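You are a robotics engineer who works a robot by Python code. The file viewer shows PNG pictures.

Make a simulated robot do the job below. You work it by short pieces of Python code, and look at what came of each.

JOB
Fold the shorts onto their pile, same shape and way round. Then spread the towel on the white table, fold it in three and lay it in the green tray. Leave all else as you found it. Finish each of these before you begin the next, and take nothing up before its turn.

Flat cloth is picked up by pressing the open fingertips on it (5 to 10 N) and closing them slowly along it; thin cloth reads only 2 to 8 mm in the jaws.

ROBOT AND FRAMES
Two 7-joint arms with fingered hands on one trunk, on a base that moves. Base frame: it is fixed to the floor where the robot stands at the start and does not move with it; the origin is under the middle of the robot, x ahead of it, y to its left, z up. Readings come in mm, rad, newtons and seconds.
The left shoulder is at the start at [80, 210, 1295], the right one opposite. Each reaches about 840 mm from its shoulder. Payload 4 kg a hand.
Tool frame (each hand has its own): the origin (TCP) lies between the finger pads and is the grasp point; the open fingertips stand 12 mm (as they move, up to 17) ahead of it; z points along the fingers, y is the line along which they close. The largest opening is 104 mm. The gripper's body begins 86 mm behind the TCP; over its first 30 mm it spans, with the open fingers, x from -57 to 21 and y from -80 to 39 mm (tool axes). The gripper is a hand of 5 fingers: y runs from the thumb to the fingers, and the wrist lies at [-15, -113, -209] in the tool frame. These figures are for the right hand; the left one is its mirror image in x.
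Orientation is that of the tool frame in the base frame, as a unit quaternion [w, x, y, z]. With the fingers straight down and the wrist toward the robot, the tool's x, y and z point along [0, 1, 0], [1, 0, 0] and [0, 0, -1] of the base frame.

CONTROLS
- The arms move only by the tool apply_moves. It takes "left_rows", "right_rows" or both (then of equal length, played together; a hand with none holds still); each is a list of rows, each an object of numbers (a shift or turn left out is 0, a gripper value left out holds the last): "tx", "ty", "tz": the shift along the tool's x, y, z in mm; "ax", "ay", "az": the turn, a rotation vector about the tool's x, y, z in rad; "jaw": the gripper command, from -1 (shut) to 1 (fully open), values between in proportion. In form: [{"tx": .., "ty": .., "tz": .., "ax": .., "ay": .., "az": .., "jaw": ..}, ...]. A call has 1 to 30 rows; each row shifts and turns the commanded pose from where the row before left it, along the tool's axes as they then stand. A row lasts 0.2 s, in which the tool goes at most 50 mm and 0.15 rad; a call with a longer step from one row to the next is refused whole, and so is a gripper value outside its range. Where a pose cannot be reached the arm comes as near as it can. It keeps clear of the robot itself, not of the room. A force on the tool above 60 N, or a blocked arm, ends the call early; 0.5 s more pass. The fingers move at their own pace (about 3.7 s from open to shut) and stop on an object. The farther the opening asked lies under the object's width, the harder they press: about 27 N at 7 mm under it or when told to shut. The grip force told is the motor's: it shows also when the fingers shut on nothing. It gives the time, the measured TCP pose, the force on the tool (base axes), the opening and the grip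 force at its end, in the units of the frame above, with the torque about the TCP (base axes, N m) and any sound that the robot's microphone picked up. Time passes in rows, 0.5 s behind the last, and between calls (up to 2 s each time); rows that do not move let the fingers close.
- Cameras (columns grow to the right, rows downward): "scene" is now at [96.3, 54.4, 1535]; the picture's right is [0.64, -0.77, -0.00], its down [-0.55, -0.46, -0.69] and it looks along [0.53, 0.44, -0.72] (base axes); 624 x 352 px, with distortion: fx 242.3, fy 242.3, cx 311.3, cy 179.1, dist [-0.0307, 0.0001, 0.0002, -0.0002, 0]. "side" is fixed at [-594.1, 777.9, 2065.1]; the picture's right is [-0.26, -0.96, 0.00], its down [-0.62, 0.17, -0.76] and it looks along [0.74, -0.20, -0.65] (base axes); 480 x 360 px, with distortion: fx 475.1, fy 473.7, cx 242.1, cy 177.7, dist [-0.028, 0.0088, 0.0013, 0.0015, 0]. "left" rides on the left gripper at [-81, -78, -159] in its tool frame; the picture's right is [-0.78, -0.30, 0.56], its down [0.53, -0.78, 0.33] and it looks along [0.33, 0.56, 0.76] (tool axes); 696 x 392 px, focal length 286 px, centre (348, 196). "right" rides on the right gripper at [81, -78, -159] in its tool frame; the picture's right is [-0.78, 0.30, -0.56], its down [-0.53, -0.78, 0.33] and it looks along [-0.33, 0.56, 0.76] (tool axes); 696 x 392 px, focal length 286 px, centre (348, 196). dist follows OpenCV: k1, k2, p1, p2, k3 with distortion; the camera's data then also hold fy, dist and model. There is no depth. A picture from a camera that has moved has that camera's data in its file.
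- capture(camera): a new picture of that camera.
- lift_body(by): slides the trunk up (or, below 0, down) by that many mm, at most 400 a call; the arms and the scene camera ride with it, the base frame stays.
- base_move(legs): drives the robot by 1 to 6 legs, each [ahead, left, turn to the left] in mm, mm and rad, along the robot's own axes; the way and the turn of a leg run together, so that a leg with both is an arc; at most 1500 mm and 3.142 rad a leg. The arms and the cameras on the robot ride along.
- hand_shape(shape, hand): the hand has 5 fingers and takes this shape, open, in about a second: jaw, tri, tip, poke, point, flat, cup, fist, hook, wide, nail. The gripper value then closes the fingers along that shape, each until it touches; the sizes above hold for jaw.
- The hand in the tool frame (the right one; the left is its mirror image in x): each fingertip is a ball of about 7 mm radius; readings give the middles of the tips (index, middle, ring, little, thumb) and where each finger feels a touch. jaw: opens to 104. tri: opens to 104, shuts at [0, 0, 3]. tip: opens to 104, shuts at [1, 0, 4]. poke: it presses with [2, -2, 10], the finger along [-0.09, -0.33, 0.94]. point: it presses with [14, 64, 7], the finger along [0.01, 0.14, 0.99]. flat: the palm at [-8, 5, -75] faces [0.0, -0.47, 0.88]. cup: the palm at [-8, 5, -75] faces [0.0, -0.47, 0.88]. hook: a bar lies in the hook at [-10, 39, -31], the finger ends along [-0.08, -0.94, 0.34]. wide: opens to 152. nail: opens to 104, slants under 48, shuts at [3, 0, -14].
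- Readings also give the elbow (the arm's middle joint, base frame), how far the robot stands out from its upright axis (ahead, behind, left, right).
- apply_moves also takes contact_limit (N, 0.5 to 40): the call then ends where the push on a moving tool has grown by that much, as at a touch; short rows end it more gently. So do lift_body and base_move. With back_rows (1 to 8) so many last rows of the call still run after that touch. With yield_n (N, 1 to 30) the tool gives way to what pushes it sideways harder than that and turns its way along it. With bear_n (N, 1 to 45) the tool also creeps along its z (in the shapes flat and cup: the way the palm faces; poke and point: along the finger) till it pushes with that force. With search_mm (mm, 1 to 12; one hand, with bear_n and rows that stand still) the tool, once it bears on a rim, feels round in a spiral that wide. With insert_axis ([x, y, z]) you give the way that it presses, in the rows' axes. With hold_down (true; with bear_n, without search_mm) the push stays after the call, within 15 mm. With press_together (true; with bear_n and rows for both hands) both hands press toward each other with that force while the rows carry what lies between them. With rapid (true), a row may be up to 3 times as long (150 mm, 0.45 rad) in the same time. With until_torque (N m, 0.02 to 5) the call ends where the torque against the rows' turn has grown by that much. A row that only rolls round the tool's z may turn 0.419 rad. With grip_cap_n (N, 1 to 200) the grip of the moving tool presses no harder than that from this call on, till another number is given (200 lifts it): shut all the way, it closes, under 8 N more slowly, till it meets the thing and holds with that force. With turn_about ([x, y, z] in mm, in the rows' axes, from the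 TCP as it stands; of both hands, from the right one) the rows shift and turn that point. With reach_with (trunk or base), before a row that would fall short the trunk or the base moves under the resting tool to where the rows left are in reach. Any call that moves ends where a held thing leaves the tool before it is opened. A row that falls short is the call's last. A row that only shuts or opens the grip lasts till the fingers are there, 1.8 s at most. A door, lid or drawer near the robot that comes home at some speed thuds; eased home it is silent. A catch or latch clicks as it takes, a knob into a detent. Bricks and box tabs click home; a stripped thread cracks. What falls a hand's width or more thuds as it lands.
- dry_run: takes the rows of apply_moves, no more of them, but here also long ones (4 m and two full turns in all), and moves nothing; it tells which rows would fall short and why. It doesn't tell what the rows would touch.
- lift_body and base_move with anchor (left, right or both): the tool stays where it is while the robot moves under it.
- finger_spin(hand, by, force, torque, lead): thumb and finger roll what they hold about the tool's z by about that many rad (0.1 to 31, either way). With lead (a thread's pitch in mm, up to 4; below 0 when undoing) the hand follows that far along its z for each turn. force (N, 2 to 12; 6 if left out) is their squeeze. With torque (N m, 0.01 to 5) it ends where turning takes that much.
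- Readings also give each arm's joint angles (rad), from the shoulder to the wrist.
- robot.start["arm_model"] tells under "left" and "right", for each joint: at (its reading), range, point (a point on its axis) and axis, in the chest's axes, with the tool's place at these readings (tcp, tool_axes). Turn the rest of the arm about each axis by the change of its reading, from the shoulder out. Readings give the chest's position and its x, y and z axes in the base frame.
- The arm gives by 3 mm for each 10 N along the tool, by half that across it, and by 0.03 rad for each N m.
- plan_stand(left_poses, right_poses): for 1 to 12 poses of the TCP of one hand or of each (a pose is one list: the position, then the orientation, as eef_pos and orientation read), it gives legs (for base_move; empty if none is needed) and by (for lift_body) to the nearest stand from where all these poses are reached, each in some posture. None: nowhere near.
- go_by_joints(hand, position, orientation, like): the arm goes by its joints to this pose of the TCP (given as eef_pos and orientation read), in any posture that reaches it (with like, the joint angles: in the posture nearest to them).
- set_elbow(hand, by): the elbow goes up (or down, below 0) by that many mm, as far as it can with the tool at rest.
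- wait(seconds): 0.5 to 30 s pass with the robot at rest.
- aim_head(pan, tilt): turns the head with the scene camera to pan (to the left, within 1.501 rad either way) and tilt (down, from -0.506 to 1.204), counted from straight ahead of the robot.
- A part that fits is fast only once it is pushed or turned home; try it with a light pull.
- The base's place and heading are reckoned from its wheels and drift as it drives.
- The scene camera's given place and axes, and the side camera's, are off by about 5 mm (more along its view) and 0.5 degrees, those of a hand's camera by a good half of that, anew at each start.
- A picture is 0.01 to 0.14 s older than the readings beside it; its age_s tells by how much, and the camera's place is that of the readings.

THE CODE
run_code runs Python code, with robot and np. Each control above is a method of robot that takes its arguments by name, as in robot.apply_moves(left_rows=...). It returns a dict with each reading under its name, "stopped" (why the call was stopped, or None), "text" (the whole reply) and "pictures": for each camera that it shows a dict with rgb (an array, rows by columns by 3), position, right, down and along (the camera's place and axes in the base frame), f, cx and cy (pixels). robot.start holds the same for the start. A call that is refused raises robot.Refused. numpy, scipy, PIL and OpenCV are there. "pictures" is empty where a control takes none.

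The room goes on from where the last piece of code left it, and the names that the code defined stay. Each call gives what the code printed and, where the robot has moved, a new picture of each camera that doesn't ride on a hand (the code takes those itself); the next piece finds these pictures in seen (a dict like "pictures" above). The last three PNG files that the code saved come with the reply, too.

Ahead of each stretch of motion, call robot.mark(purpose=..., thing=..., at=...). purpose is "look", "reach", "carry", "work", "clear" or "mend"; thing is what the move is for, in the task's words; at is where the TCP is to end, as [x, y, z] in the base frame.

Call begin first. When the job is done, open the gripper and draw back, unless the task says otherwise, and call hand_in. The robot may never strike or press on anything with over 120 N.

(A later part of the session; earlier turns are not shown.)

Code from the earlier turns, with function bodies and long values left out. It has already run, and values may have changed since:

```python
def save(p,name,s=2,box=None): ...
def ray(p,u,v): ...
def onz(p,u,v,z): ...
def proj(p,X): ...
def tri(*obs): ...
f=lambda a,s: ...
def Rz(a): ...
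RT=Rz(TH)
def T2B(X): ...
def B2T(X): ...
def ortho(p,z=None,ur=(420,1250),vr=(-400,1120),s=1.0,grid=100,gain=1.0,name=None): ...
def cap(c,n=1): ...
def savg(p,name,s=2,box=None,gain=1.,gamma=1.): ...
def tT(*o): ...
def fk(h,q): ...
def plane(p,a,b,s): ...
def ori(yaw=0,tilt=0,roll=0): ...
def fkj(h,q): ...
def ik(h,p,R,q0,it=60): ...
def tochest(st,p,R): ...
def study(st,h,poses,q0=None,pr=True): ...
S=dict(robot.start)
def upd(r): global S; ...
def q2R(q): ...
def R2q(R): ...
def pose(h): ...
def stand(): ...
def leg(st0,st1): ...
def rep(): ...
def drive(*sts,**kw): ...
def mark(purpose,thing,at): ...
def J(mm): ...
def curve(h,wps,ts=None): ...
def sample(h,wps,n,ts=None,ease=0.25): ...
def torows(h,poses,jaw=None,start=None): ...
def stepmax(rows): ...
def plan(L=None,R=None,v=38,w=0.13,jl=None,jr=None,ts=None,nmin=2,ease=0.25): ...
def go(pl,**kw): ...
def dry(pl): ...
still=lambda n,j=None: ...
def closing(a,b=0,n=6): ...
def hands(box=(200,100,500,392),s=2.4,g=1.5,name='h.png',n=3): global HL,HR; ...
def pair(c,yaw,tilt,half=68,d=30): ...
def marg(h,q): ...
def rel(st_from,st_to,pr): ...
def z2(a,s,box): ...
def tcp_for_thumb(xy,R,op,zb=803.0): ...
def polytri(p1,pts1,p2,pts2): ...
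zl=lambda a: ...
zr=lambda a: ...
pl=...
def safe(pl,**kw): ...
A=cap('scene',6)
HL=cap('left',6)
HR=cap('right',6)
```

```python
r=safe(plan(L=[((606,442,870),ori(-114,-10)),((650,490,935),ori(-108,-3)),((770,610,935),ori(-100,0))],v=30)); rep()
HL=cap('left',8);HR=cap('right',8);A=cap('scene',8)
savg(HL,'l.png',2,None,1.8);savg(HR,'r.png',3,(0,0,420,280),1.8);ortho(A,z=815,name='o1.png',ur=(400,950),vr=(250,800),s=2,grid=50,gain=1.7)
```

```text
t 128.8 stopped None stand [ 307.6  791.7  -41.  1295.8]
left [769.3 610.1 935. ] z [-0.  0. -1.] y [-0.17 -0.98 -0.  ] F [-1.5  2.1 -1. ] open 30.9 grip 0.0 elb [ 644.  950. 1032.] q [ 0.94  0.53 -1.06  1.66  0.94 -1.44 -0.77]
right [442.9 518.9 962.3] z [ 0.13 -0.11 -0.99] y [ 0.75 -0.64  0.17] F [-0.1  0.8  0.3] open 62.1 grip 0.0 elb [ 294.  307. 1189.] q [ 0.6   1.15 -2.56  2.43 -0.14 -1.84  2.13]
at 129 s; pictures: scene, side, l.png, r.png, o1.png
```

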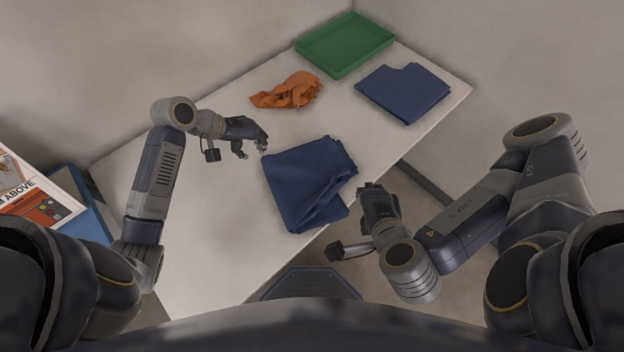

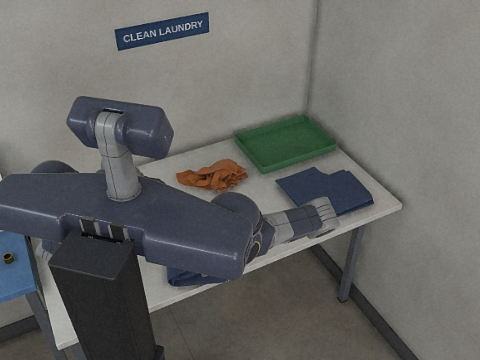

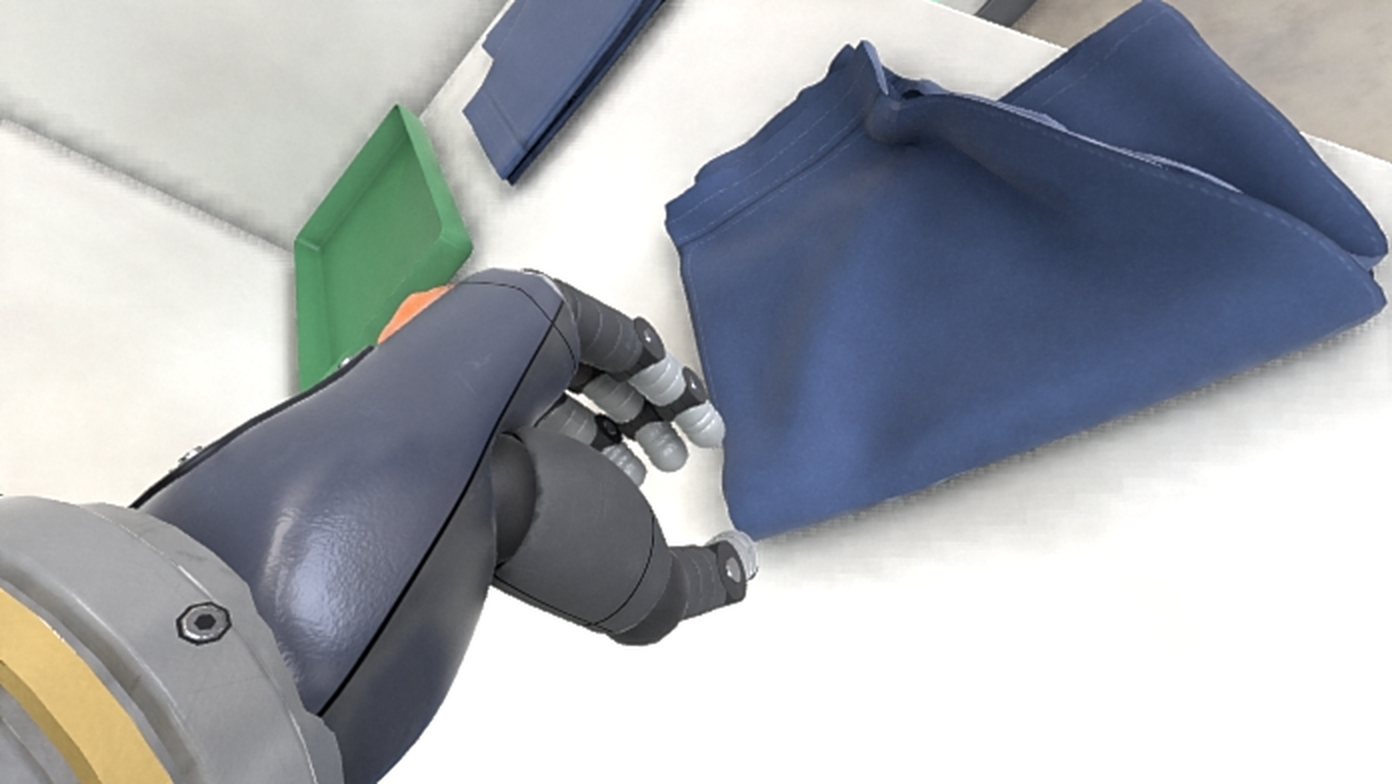

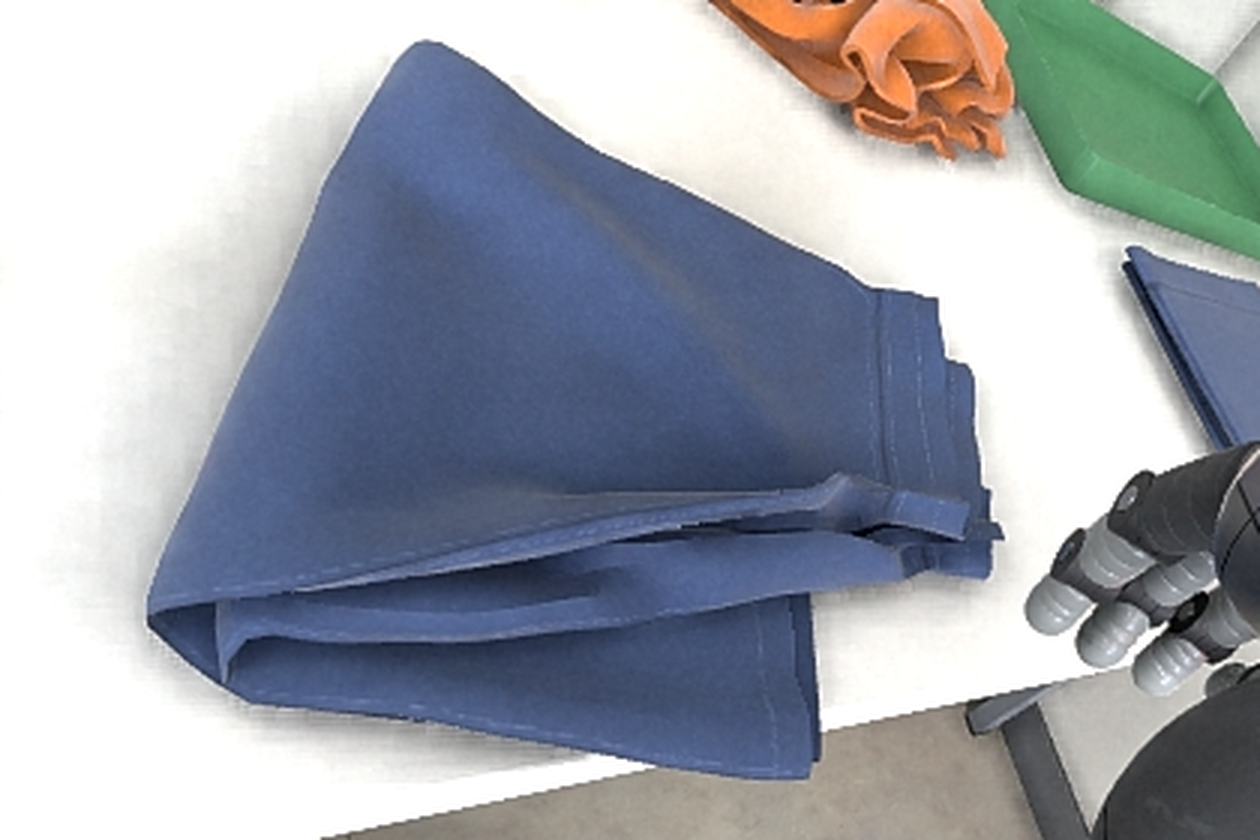

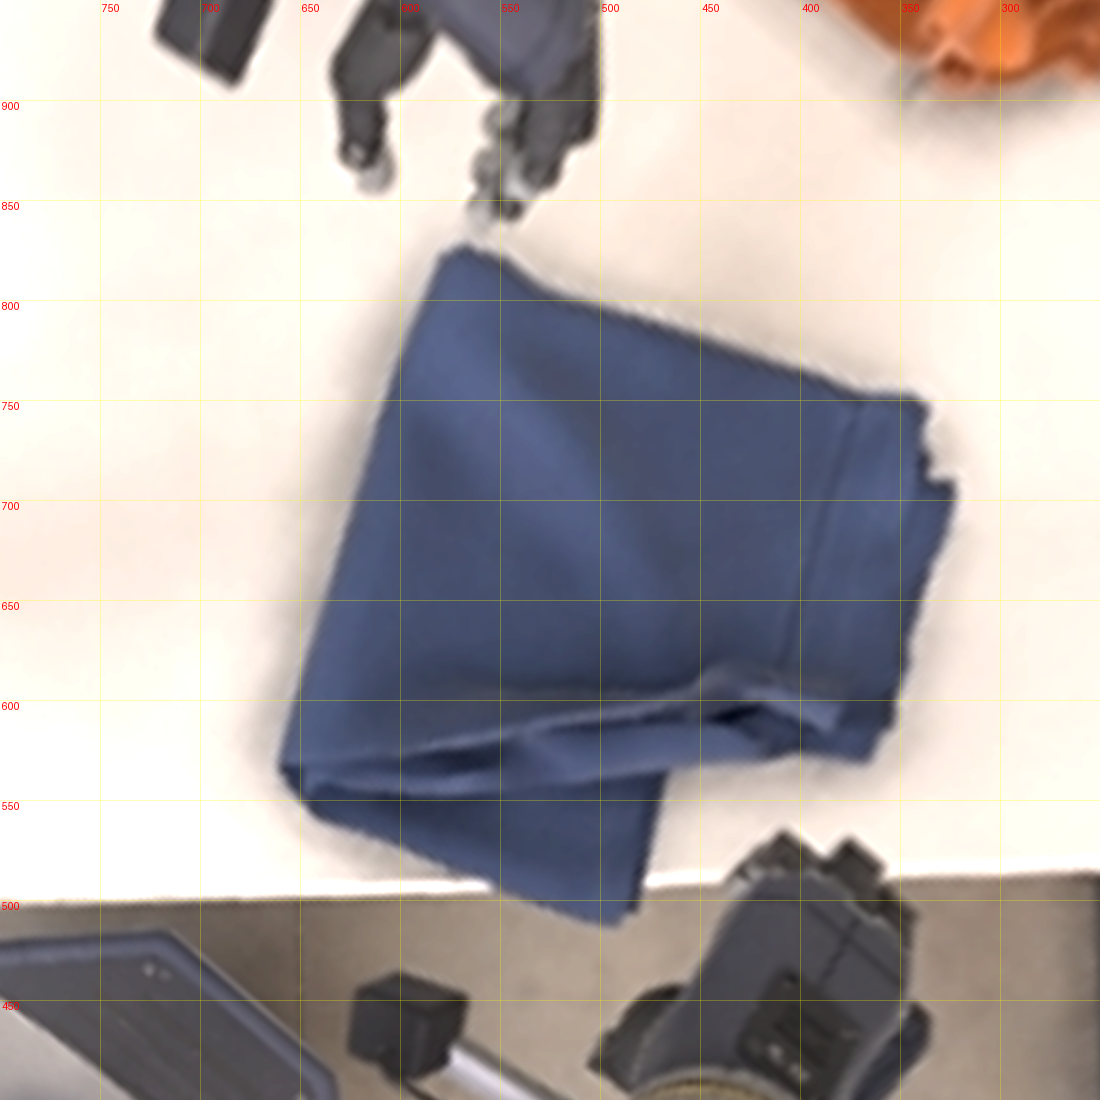

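```python
zr=lambda a:z2(a,3,(0,0))
for x in polytri(HR,[zr(a) for a in[(160,606),(250,595),(350,578),(450,552),(550,530),(650,512),(750,497),(830,478)]],HL,[zl(a) for a in[(1380,300),(1340,252),(1250,198),(1150,165),(1050,130),(960,97),(920,97),(885,108),(868,125)]]): print('A seam',x)
for n,a,b in[('waist centre',(666,207),(938,297)),('band centre',(680,250),(876,288)),('A corner',(864,41),(964,538)),('B corner',(850,44),(990,575)),('hem corner',(1150,2),(808,778)),('hinge outer',(1385,305),(148,622)),('P2 loop',(695,178),(968,365))]:
    print(n,tT((HL,*zl(a)),(HR,*zr(b))))
for x in polytri(HR,[zr(a) for a in[(395,62),(425,41),(470,60),(560,128),(680,190),(800,250)]],HL,[zl(a) for a in[(760,540),(735,528),(723,490),(720,420),(695,320),(680,250)]]): print('centre fold',x)
pl=plan(R=[((520,520,930),ori(-15,12)),((625,540,880),ori(10,14))],jr=4); dry(pl)
```

```text
A seam (array([560., 659., 823.]), 0.1)
A seam (array([557., 642., 832.]), 0.0)
A seam (array([558., 622., 838.]), 0.0)
A seam (array([562., 599., 844.]), 0.1)
A seam (array([567., 573., 848.]), 0.1)
A seam (array([572., 543., 850.]), 0.1)
A seam (array([577., 507., 853.]), 0.2)
A seam (array([587., 472., 854.]), 0.0)
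waist centre (array([727., 349., 832.]), [0.9, 0.9])
band centre (array([740., 376., 817.]), [1.3, 1.3])
A corner (array([570., 396., 840.]), [5.7, 5.7])
B corner (array([563., 363., 816.]), [8.5, 8.5])
hem corner (array([480., 495., 815.]), [0.7, 0.7])
hinge outer (array([558., 662., 817.]), [0.2, 0.2])
P2 loop (array([697., 327., 814.]), [1.4, 1.4])
centre fold (array([801., 586., 822.]), 0.0)
centre fold (array([805., 576., 832.]), 0.0)
centre fold (array([801., 561., 833.]), 0.0)
centre fold (array([793., 527., 819.]), 0.0)
centre fold (array([774., 477., 818.]), 0.1)
centre fold (array([756., 418., 815.]), 0.0)
9 rows every row is in reach
right fingertips at the last pose, as now bent (base frame): [[528.0, 680.0, 886.0], [534.0, 664.0, 886.0], [540.0, 649.0, 890.0], [543.0, 634.0, 900.0], [461.0, 646.0, 868.0]]
at 129 s; pictures: scene, side
```

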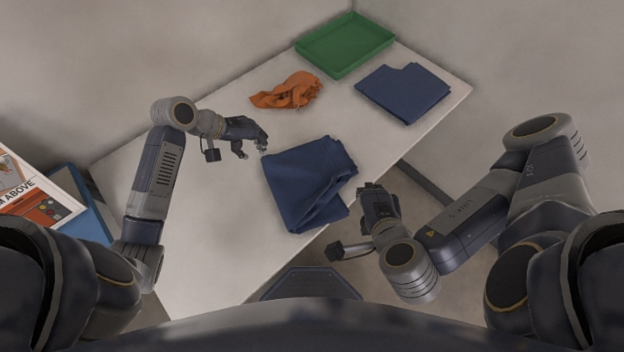

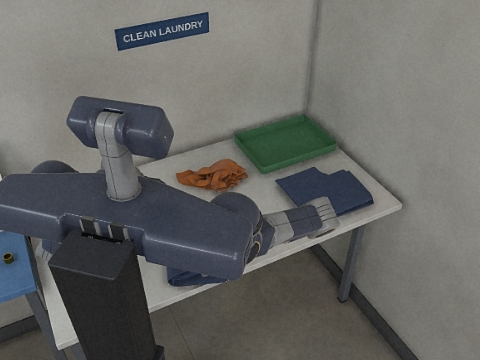

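```python
mark('work','shorts',(540,550,824))
Rl=ori(-135,4); Rr=ori(8,14)
pl=plan(L=[((745,540,900),ori(-122,2)),((735,495,860),Rl),((735,492,826),Rl)],R=[((530,522,930),ori(-15,12)),((615,535,885),ori(4,14)),((632,538,850),Rr)],ts=[.5,.82,1],jl=4,jr=4,v=34,nmin=10)
r=safe(pl); rep()
if r:
    r=upd(robot.apply_moves(left_rows=still(6),bear_n=6,hold_down=True)); rep()
    r=safe(plan(R=[((630,538,828),Rr),((590,546,824),Rr),((535,556,822),Rr),((520,556,850),Rr)],v=11)); rep()
    HL=cap('left',4);HR=cap('right',4);A=cap('scene',6)
    savg(HL,'l.png',2,None,1.8);savg(HR,'r.png',2,None,1.8)
```

```text
t 131.7 stopped None stand [ 307.6  791.7  -41.  1295.9]
left [735.4 490.9 825.7] z [-0.05 -0.05 -1.  ] y [-0.7  -0.71  0.07] F [-0.6  0.6  0.8] open 3.2 grip 0.0 elb [ 700.  838. 1072.] q [ 0.32  0.77 -0.97  0.83  1.36 -1.23 -1.5 ]
right [631.2 537.3 849.9] z [ 0.24  0.03 -0.97] y [0.96 0.13 0.24] F [-0.2 -0.3  0. ] open 5.3 grip 0.0 elb [ 338.  311. 1216.] q [ 0.44  1.25 -2.4   1.69 -0.35 -0.57  1.87]
t 133.4 stopped None stand [ 307.6  791.7  -41.  1295.9]
left [734.8 490.4 819.9] z [-0.05 -0.06 -1.  ] y [-0.7  -0.71  0.08] F [-1.2 -1.   5. ] open 2.6 grip 0.0 elb [ 698.  836. 1072.] q [ 0.31  0.76 -0.97  0.8   1.37 -1.22 -1.52]
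right [631.2 537.5 849.6] z [ 0.24  0.03 -0.97] y [0.96 0.13 0.24] F [ 0.3 -0.6 -0.2] open 4.2 grip 0.0 elb [ 338.  312. 1216.] q [ 0.44  1.25 -2.4   1.69 -0.35 -0.57  1.87]
t 137.9 stopped None stand [ 307.6  791.7  -41.  1295.8]
left [734.4 489.2 817.9] z [-0.05 -0.06 -1.  ] y [-0.7  -0.71  0.08] F [-0.1  1.3  6. ] open 1.6 grip 0.6 elb [ 698.  835. 1072.] q [ 0.3   0.77 -0.96  0.78  1.38 -1.22 -1.53]
right [520.1 555.5 850.3] z [ 0.24  0.04 -0.97] y [0.96 0.14 0.25] F [1.5 0.2 0.3] open 4.9 grip 0.1 elb [ 172.  324. 1155.] q [ 1.05  1.02 -2.56  1.94 -0.51 -0.54  1.43]
at 138 s; pictures: scene, side, l.png, r.png
```

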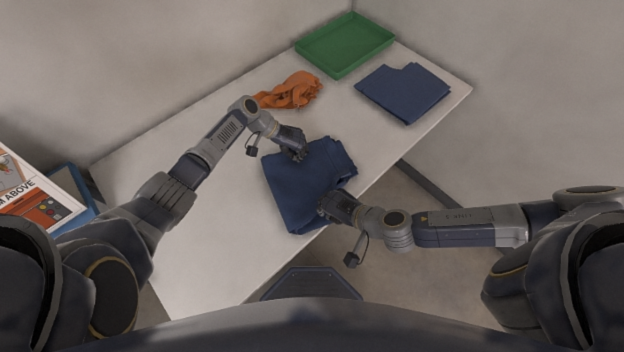

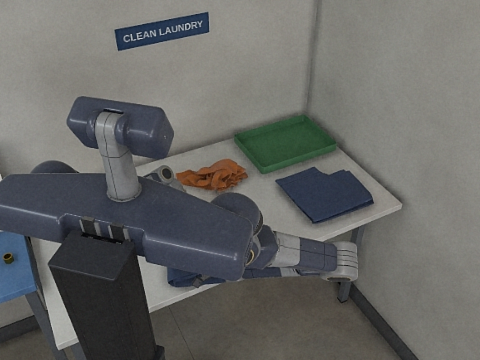

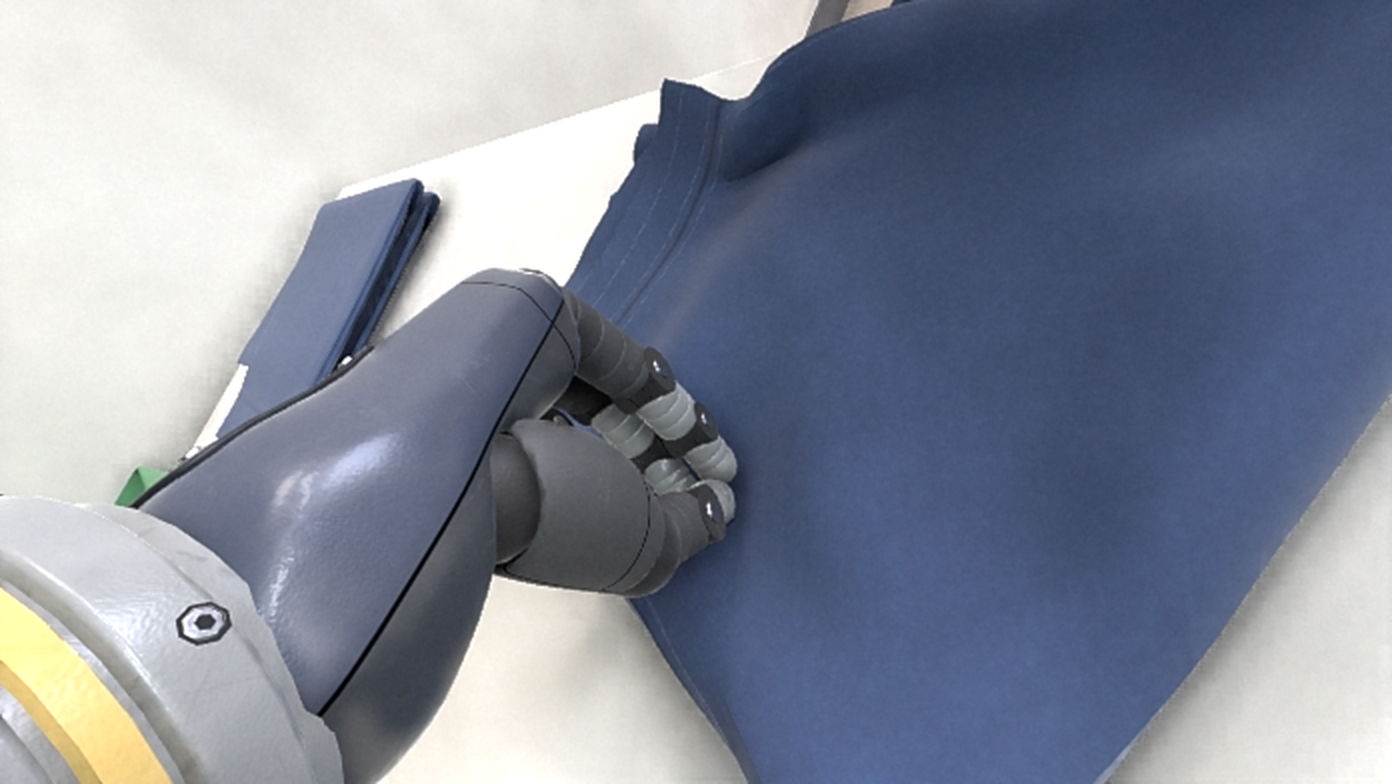

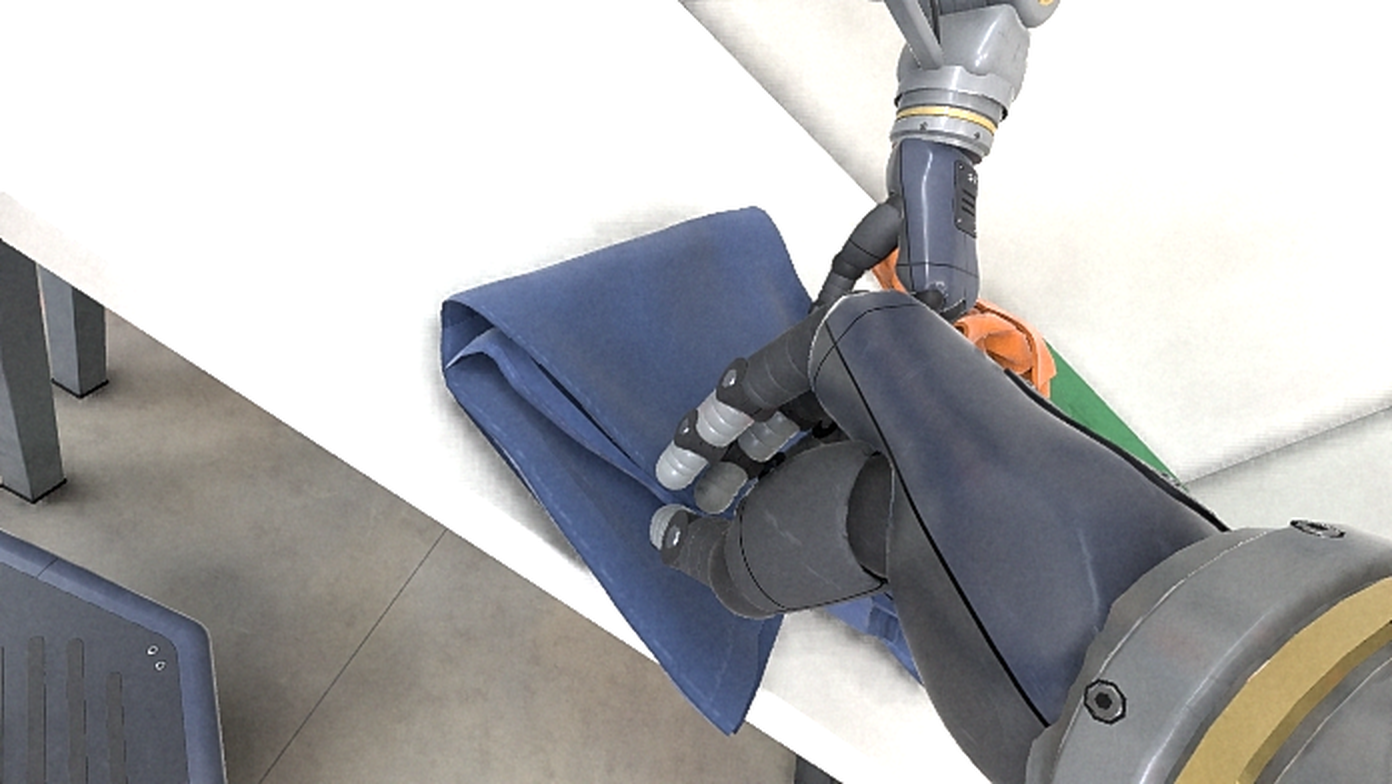

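```python
r=upd(robot.set_elbow(hand='right',by=-150)); rep()
mark('work','shorts',(535,435,824))
r=safe(plan(R=[((560,520,885),Rr),((630,468,870),Rr),((640,458,827),Rr),((595,449,823),Rr),((540,438,821),Rr),((520,450,860),Rr),((500,520,900),ori(-15,14))],v=16)); rep()
HL=cap('left',4);HR=cap('right',4);A=cap('scene',6)
savg(HL,'l.png',2,None,1.8);savg(HR,'r.png',2,None,1.8);ortho(A,z=815,name='o1.png',ur=(400,950),vr=(250,800),s=2,grid=50,gain=1.7)
```

```text
t 139.3 stopped None stand [ 307.6  791.7  -41.  1295.7]
left [734.2 489.5 818.3] z [-0.05 -0.06 -1.  ] y [-0.7  -0.71  0.08] F [0.7 0.2 5.1] open 1.6 grip 0.4 elb [ 698.  835. 1072.] q [ 0.3   0.77 -0.96  0.78  1.37 -1.22 -1.53]
right [519.7 555.5 849.7] z [ 0.24  0.04 -0.97] y [0.96 0.14 0.25] F [ 0.7 -0.1  0. ] open 4.9 grip 0.0 elb [  83.  423. 1089.] q [ 1.56  0.76 -2.56  1.94  0.1  -0.42  0.38]
t 148.8 stopped None stand [ 307.6  791.7  -41.1 1296.4]
left [734.2 489.3 818. ] z [-0.05 -0.06 -1.  ] y [-0.7  -0.71  0.08] F [-1.5 -0.2  6.3] open 1.6 grip 0.6 elb [ 698.  835. 1073.] q [ 0.3   0.77 -0.96  0.78  1.37 -1.22 -1.53]
right [501.4 507.6 899.5] z [ 0.23 -0.05 -0.97] y [ 0.95 -0.21  0.24] F [-0.4  0.9 -0.7] open 2.9 grip 0.1 elb [  99.  362. 1141.] q [ 1.36  0.97 -2.57  2.15 -0.39 -0.8   1.26]
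at 149 s; pictures: scene, side, l.png, r.png, o1.png
```

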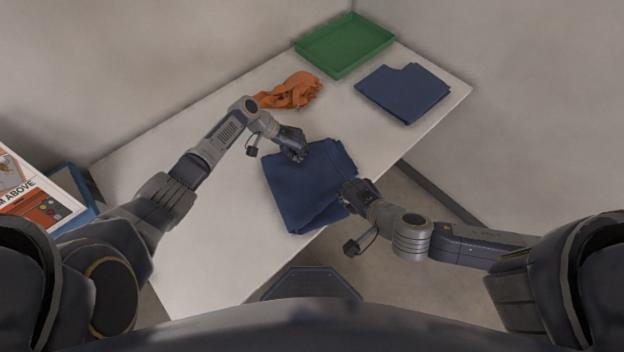

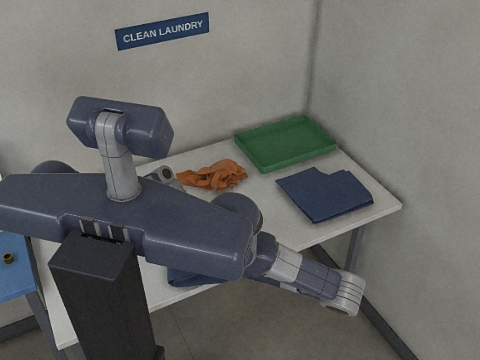

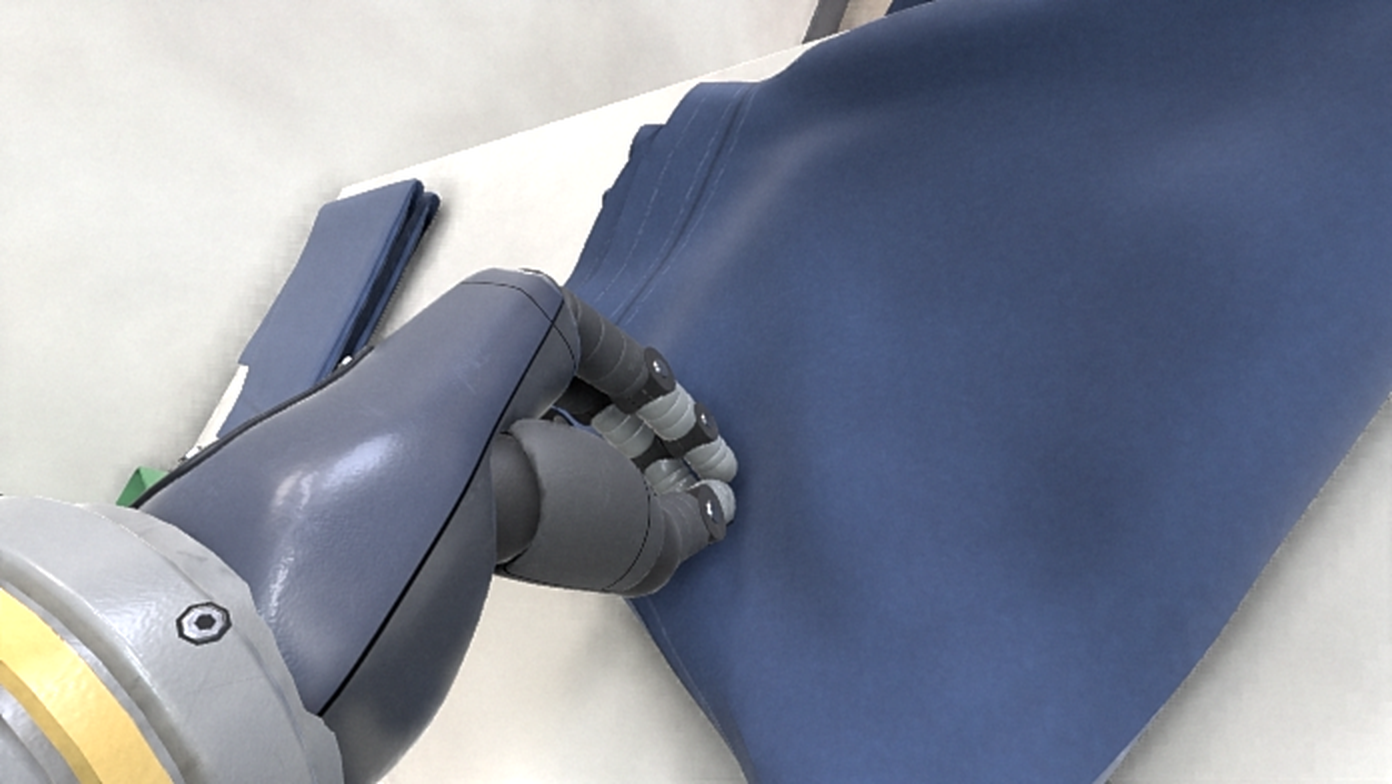

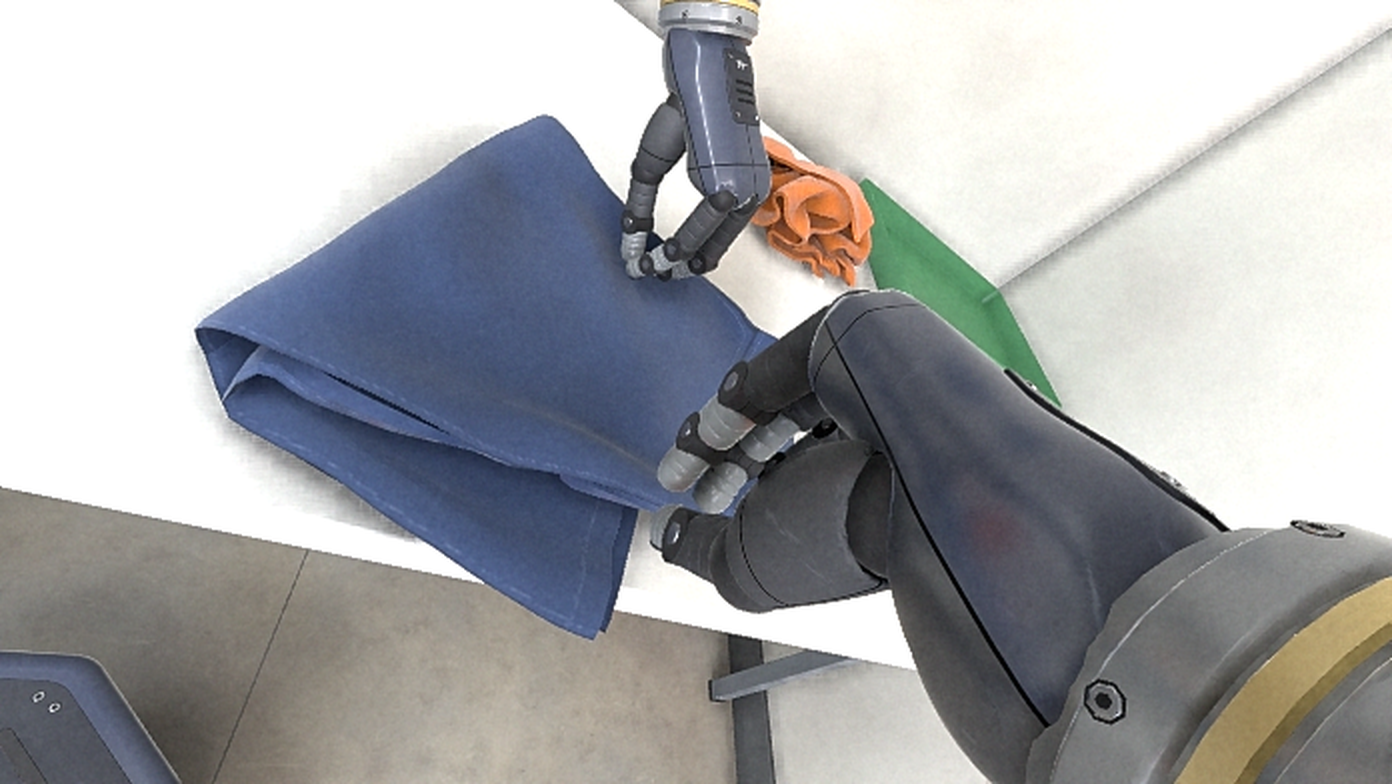

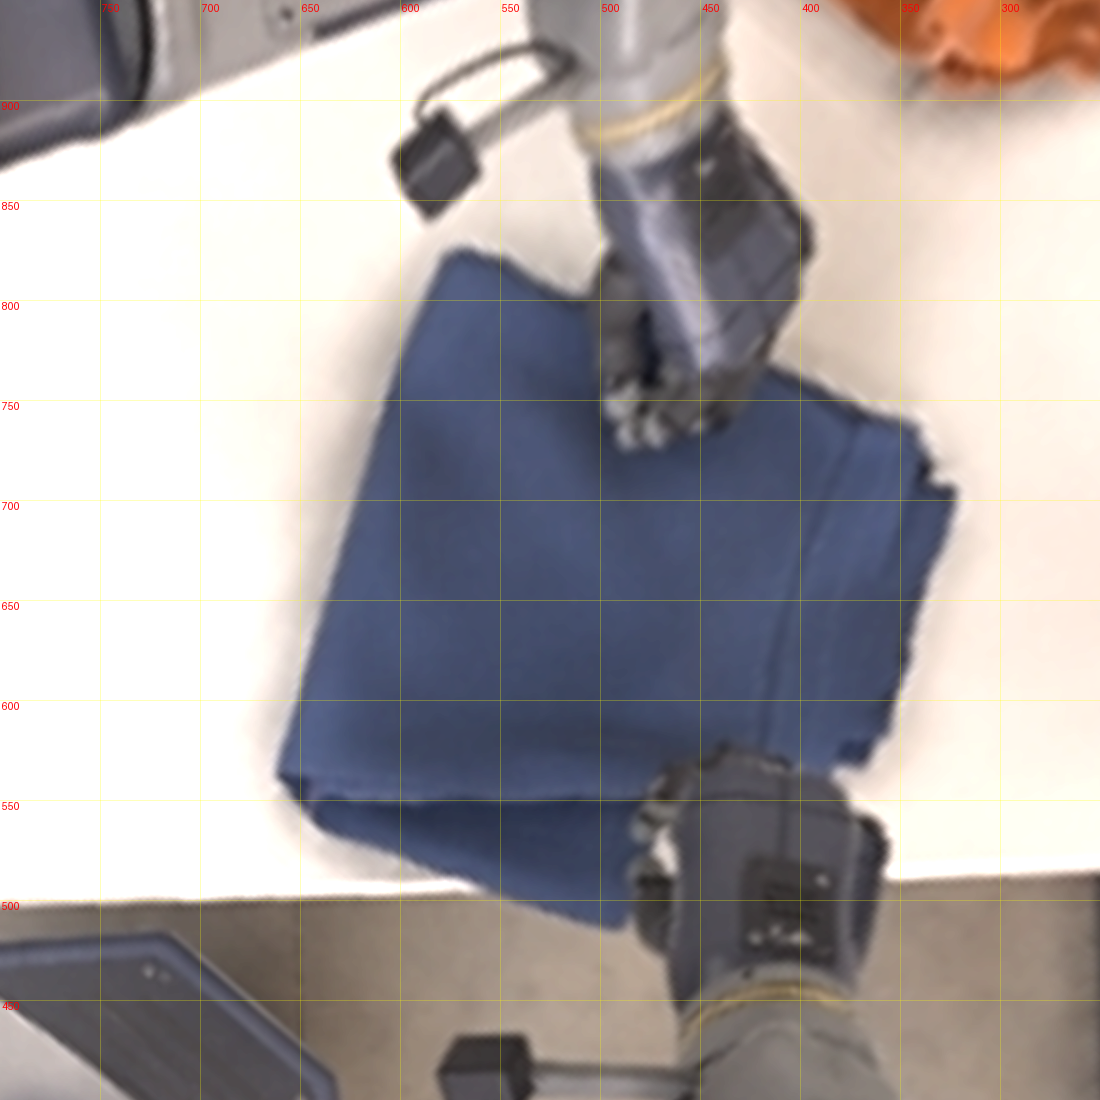

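```python
GL=(np.array([760,566,818.]),ori(-116,7)); GR=(np.array([586,624,818.]),ori(-86,7))
for hd in(-41,-52,-65):
  for u in(270,330):
    for v in(790,860,930):
        st=(u,v,hd,1295)
        ql,el=study(st,'left',[GL],S['left_joint angles'],False); qr,er=study(st,'right',[GR],[-0.8,0.5,-0.5,1.2,-0.3,-1.4,1.5],False)
        if max(el,er)<1: print(st,round(marg('left',ql),2),round(marg('right',qr),2),ql.round(2),qr.round(2))
```

```text
(270, 790, -41, 1295) 0.8 0.19 [ 0.67  0.63 -0.96  0.98  1.29 -1.2  -1.44] [-1.    0.46 -0.29  1.04 -0.57 -1.82  1.97]
(270, 860, -41, 1295) 0.71 0.27 [ 0.4   0.75 -0.89  0.75  1.37 -1.09 -1.43] [-0.78  0.37 -0.34  1.16 -0.61 -1.74  1.83]
(270, 930, -41, 1295) 0.32 0.38 [ 0.09  0.93 -0.78  0.36  1.49 -1.01 -1.53] [-0.57  0.32 -0.36  1.22 -0.65 -1.62  1.69]
(330, 790, -41, 1295) 0.81 0.13 [ 0.78  0.47 -1.05  1.22  1.15 -1.2  -1.32] [-1.13  0.27 -0.15  1.28 -0.66 -1.88  1.95]
(330, 860, -41, 1295) 0.95 0.22 [ 0.48  0.61 -0.98  1.01  1.24 -1.06 -1.25] [-0.74  0.18 -0.38  1.39 -0.67 -1.79  1.82]
(330, 930, -41, 1295) 0.68 0.37 [ 0.19  0.77 -0.89  0.72  1.35 -0.95 -1.28] [-0.51  0.12 -0.38  1.45 -0.72 -1.63  1.65]
(270, 790, -52, 1295) 0.71 0.25 [ 1.03  0.51 -0.97  1.14  1.18 -1.3  -1.45] [-1.08  0.57 -0.4   0.89 -0.48 -1.75  1.97]
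(270, 860, -52, 1295) 0.85 0.33 [ 0.76  0.63 -0.93  0.96  1.26 -1.16 -1.38] [-0.89  0.5  -0.41  1.   -0.55 -1.68  1.83]
(270, 930, -52, 1295) 0.67 0.43 [ 0.49  0.77 -0.85  0.7   1.36 -1.05 -1.39] [-0.71  0.46 -0.42  1.05 -0.58 -1.57  1.7 ]
(330, 790, -52, 1295) 0.68 0.17 [ 1.15  0.31 -1.04  1.36  1.02 -1.33 -1.38] [-1.1   0.37 -0.37  1.17 -0.57 -1.84  1.95]
(330, 860, -52, 1295) 0.86 0.27 [ 0.85  0.47 -1.01  1.19  1.12 -1.14 -1.25] [-0.84  0.29 -0.43  1.27 -0.62 -1.74  1.8 ]
(330, 930, -52, 1295) 0.93 0.4 [ 0.55  0.63 -0.94  0.96  1.23 -1.01 -1.2 ] [-0.63  0.25 -0.44  1.31 -0.66 -1.61  1.65]
(270, 790, -65, 1295) 0.47 0.35 [ 1.4   0.37 -0.88  1.26  1.05 -1.45 -1.54] [-1.22  0.7  -0.5   0.72 -0.39 -1.65  1.96]
(270, 860, -65, 1295) 0.7 0.42 [ 1.17  0.49 -0.9   1.13  1.15 -1.28 -1.42] [-1.05  0.64 -0.49  0.81 -0.46 -1.58  1.83]
(270, 930, -65, 1295) 0.87 0.52 [ 0.91  0.63 -0.87  0.94  1.23 -1.13 -1.36] [-0.89  0.62 -0.48  0.84 -0.49 -1.48  1.71]
(330, 790, -65, 1295) 0.42 0.24 [ 1.44  0.13 -0.81  1.47  0.86 -1.53 -1.55] [-1.16  0.48 -0.5   1.05 -0.49 -1.77  1.92]
(330, 860, -65, 1295) 0.62 0.34 [ 1.25  0.3  -0.94  1.35  0.99 -1.3  -1.35] [-0.96  0.42 -0.51  1.13 -0.55 -1.67  1.78]
(330, 930, -65, 1295) 0.89 0.46 [ 0.97  0.48 -0.94  1.16  1.1  -1.12 -1.22] [-0.78  0.4  -0.5   1.15 -0.58 -1.55  1.64]
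at 149 s; pictures: none, as the robot has not moved
```

```python
ST3=(300,900,-45)
a=rel(stand(),ST3,(GL[0]+[0,0,100],GL[1])); b=rel(stand(),ST3,(GR[0]+[0,0,100],GR[1])); print(a[0],b[0])
pl=plan(L=[((738,488,870),ori(-130,4)),a],R=[((540,520,925),ori(-40,10)),b],ts=[.4,1],jl=60,jr=60,v=36); dry(pl)
```

```text
[789.17373295 489.63448173 918.        ] [611.64768093 535.72678971 918.        ]
11 rows every row is in reach
left fingertips at the last pose, as now bent (base frame): [[660.0, 642.0, 911.0], [677.0, 641.0, 912.0], [694.0, 640.0, 915.0], [708.0, 637.0, 927.0], [668.0, 652.0, 912.0]]
right fingertips at the last pose, as now bent (base frame): [[493.0, 647.0, 915.0], [477.0, 641.0, 915.0], [462.0, 636.0, 918.0], [447.0, 629.0, 932.0], [481.0, 663.0, 914.0]]
at 149 s; pictures: scene, side
```

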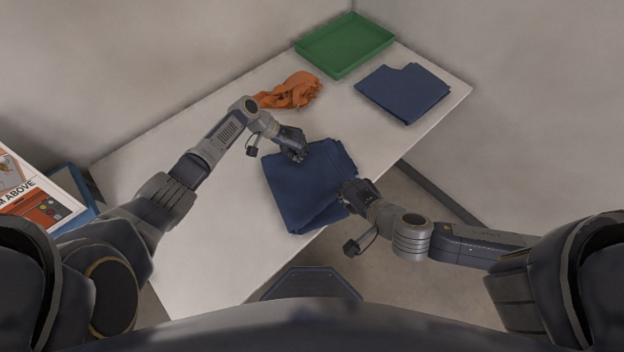

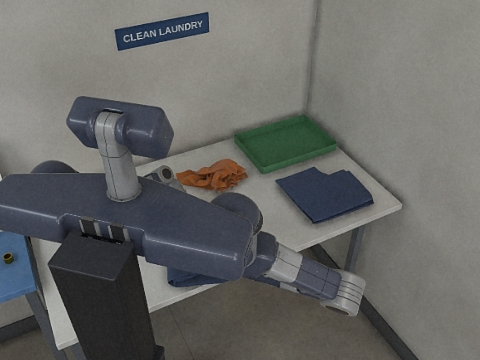

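```python
mark('reach','shorts',GL[0])
r=safe(plan(L=[((738,488,870),ori(-130,4)),a],ts=[.4,1],jl=lambda n:[None]*2+[60]*(n-2),v=30,nmin=5))
def byj(h,pr,like=None):
    kw={} if like is None else {'like':[float(x) for x in like]}
    return upd(robot.go_by_joints(hand=h,position=[float(x) for x in T2B(pr[0])],orientation=[float(x) for x in R2q(RT@pr[1])],**kw))
r=byj('right',(b[0]+[0,0,15],b[1]),[-0.65,0.4,-0.45,1.4,-0.6,-1.75,1.65]); rep()
r=drive(ST3); rep()
HL=cap('left',6);HR=cap('right',6);A=cap('scene',6)
savg(HL,'l.png',2,None,1.8);savg(HR,'r.png',2,None,1.8)
```

```text
t 155.1 stopped None stand [ 307.6  791.7  -41.  1296.4]
left [790.  491.5 914.3] z [-0.05 -0.11 -0.99] y [-0.37 -0.92  0.12] F [-1.7  1.  -2.2] open 58.9 grip 0.1 elb [ 708.  874. 1073.] q [ 0.51  0.77 -0.94  1.13  1.24 -1.2  -1.04]
right [612.1 535.4 933.2] z [ 0.02 -0.12 -0.99] y [ 0.14 -0.98  0.12] F [-0.2  0.5 -1.8] open 2.9 grip 0.1 elb [ 315.  580. 1007.] q [-0.76  0.34 -0.27  1.59 -0.73 -1.94  1.45]
t 156.9 stopped None stand [ 305.   902.2  -44.5 1296.4]
left [762.  571.  914.1] z [-0.05 -0.11 -0.99] y [-0.43 -0.89  0.12] F [0.1 0.5 0. ] open 59.0 grip 0.0 elb [ 705.  958. 1073.] q [ 0.51  0.77 -0.94  1.13  1.24 -1.2  -1.04]
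right [587.5 626.6 933.1] z [ 0.01 -0.12 -0.99] y [ 0.07 -0.99  0.12] F [-0.2  1.2 -0.7] open 2.9 grip 0.1 elb [ 294.  690. 1007.] q [-0.76  0.34 -0.27  1.59 -0.73 -1.94  1.45]
at 157 s; pictures: scene, side, l.png, r.png
```

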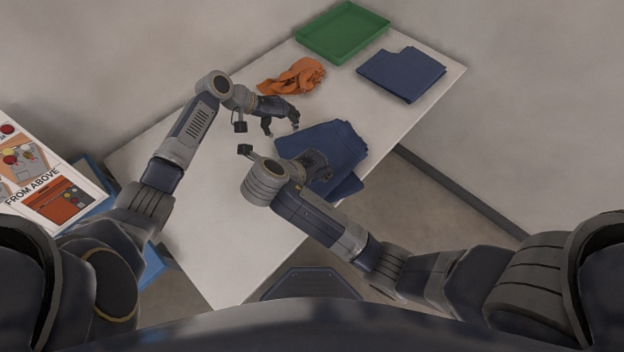

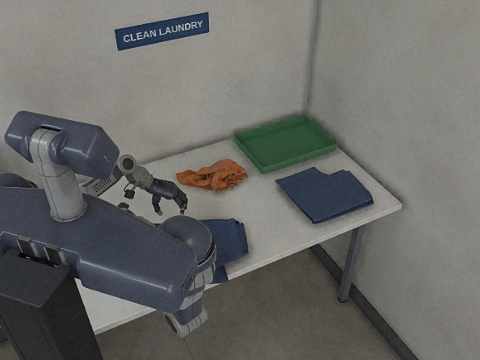

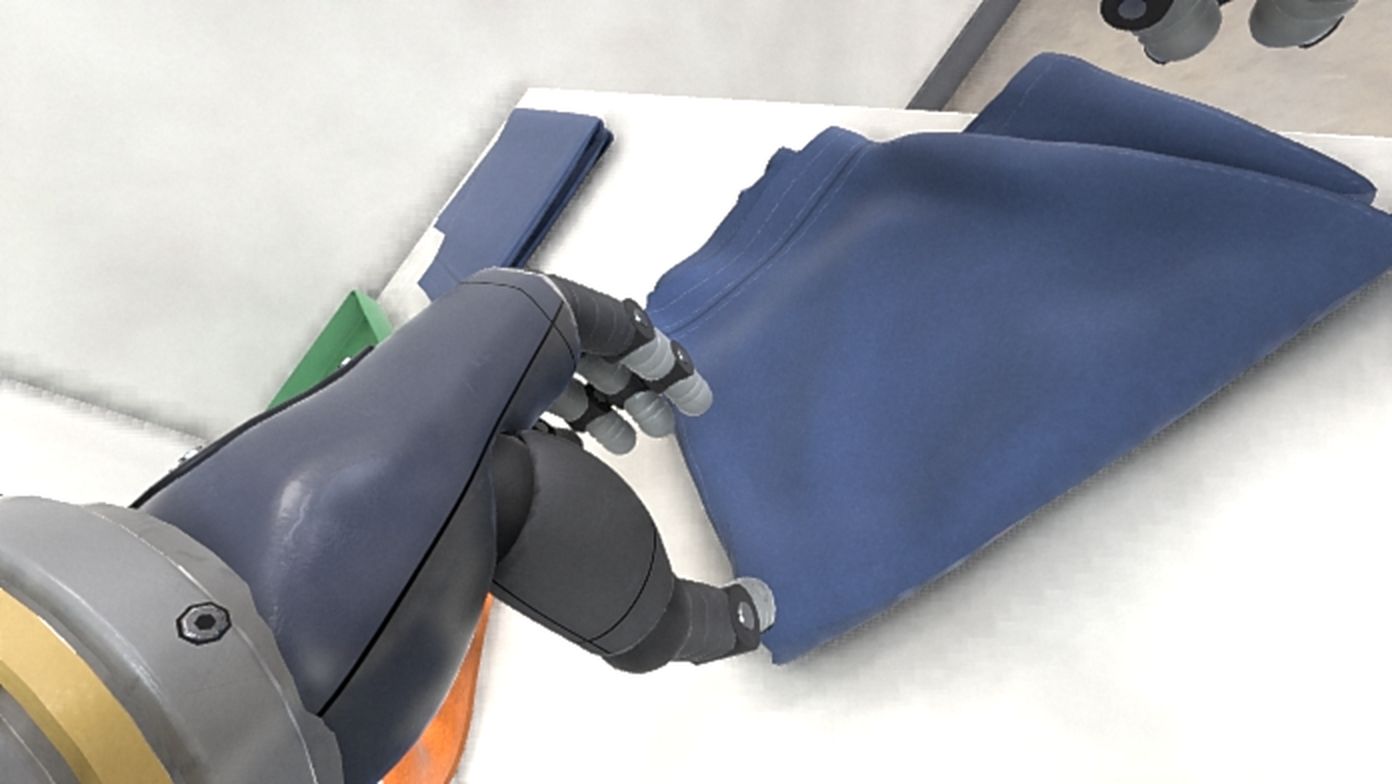

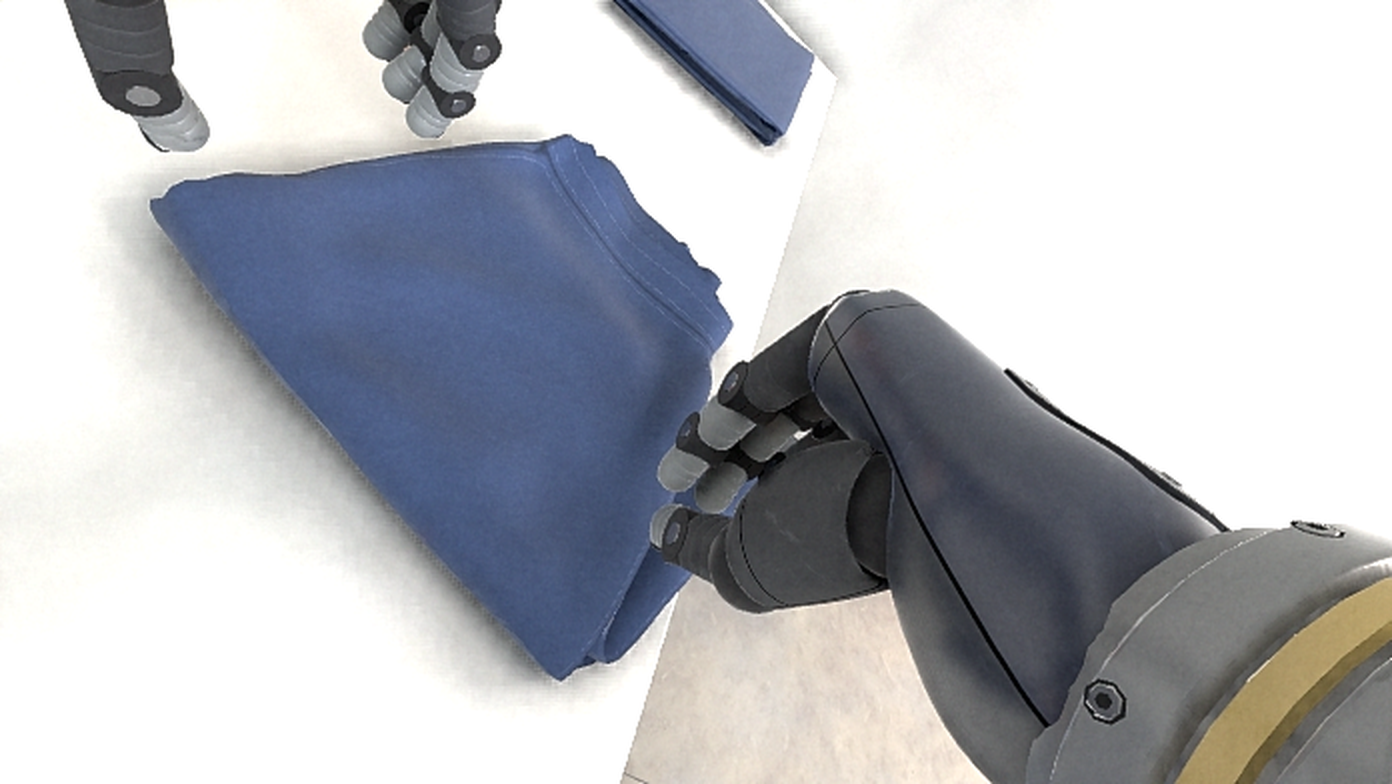

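```python
print('centre end',tT((HL,*zl((778,664))),(HR,*zl((152,202)))))
print('outer end',B2T(onz(HR,*zl((560,681)),817)).round(), 'band',tT((HL,*zl((872,143))),(HR,*zl((712,355)))))
ortho(HR,z=815,name='o1.png',ur=(450,880),vr=(300,750),s=2.4,grid=25,gain=1.7)
ortho(HL,z=815,name='o2.png',ur=(450,880),vr=(300,750),s=2.4,grid=25,gain=1.7)
```

```text
centre end (array([808., 584., 824.]), [0.1, 0.1])
outer end [559. 665. 817.] band (array([554., 437., 823.]), [2.1, 2.1])
at 157 s; pictures: o1.png, o2.png
```

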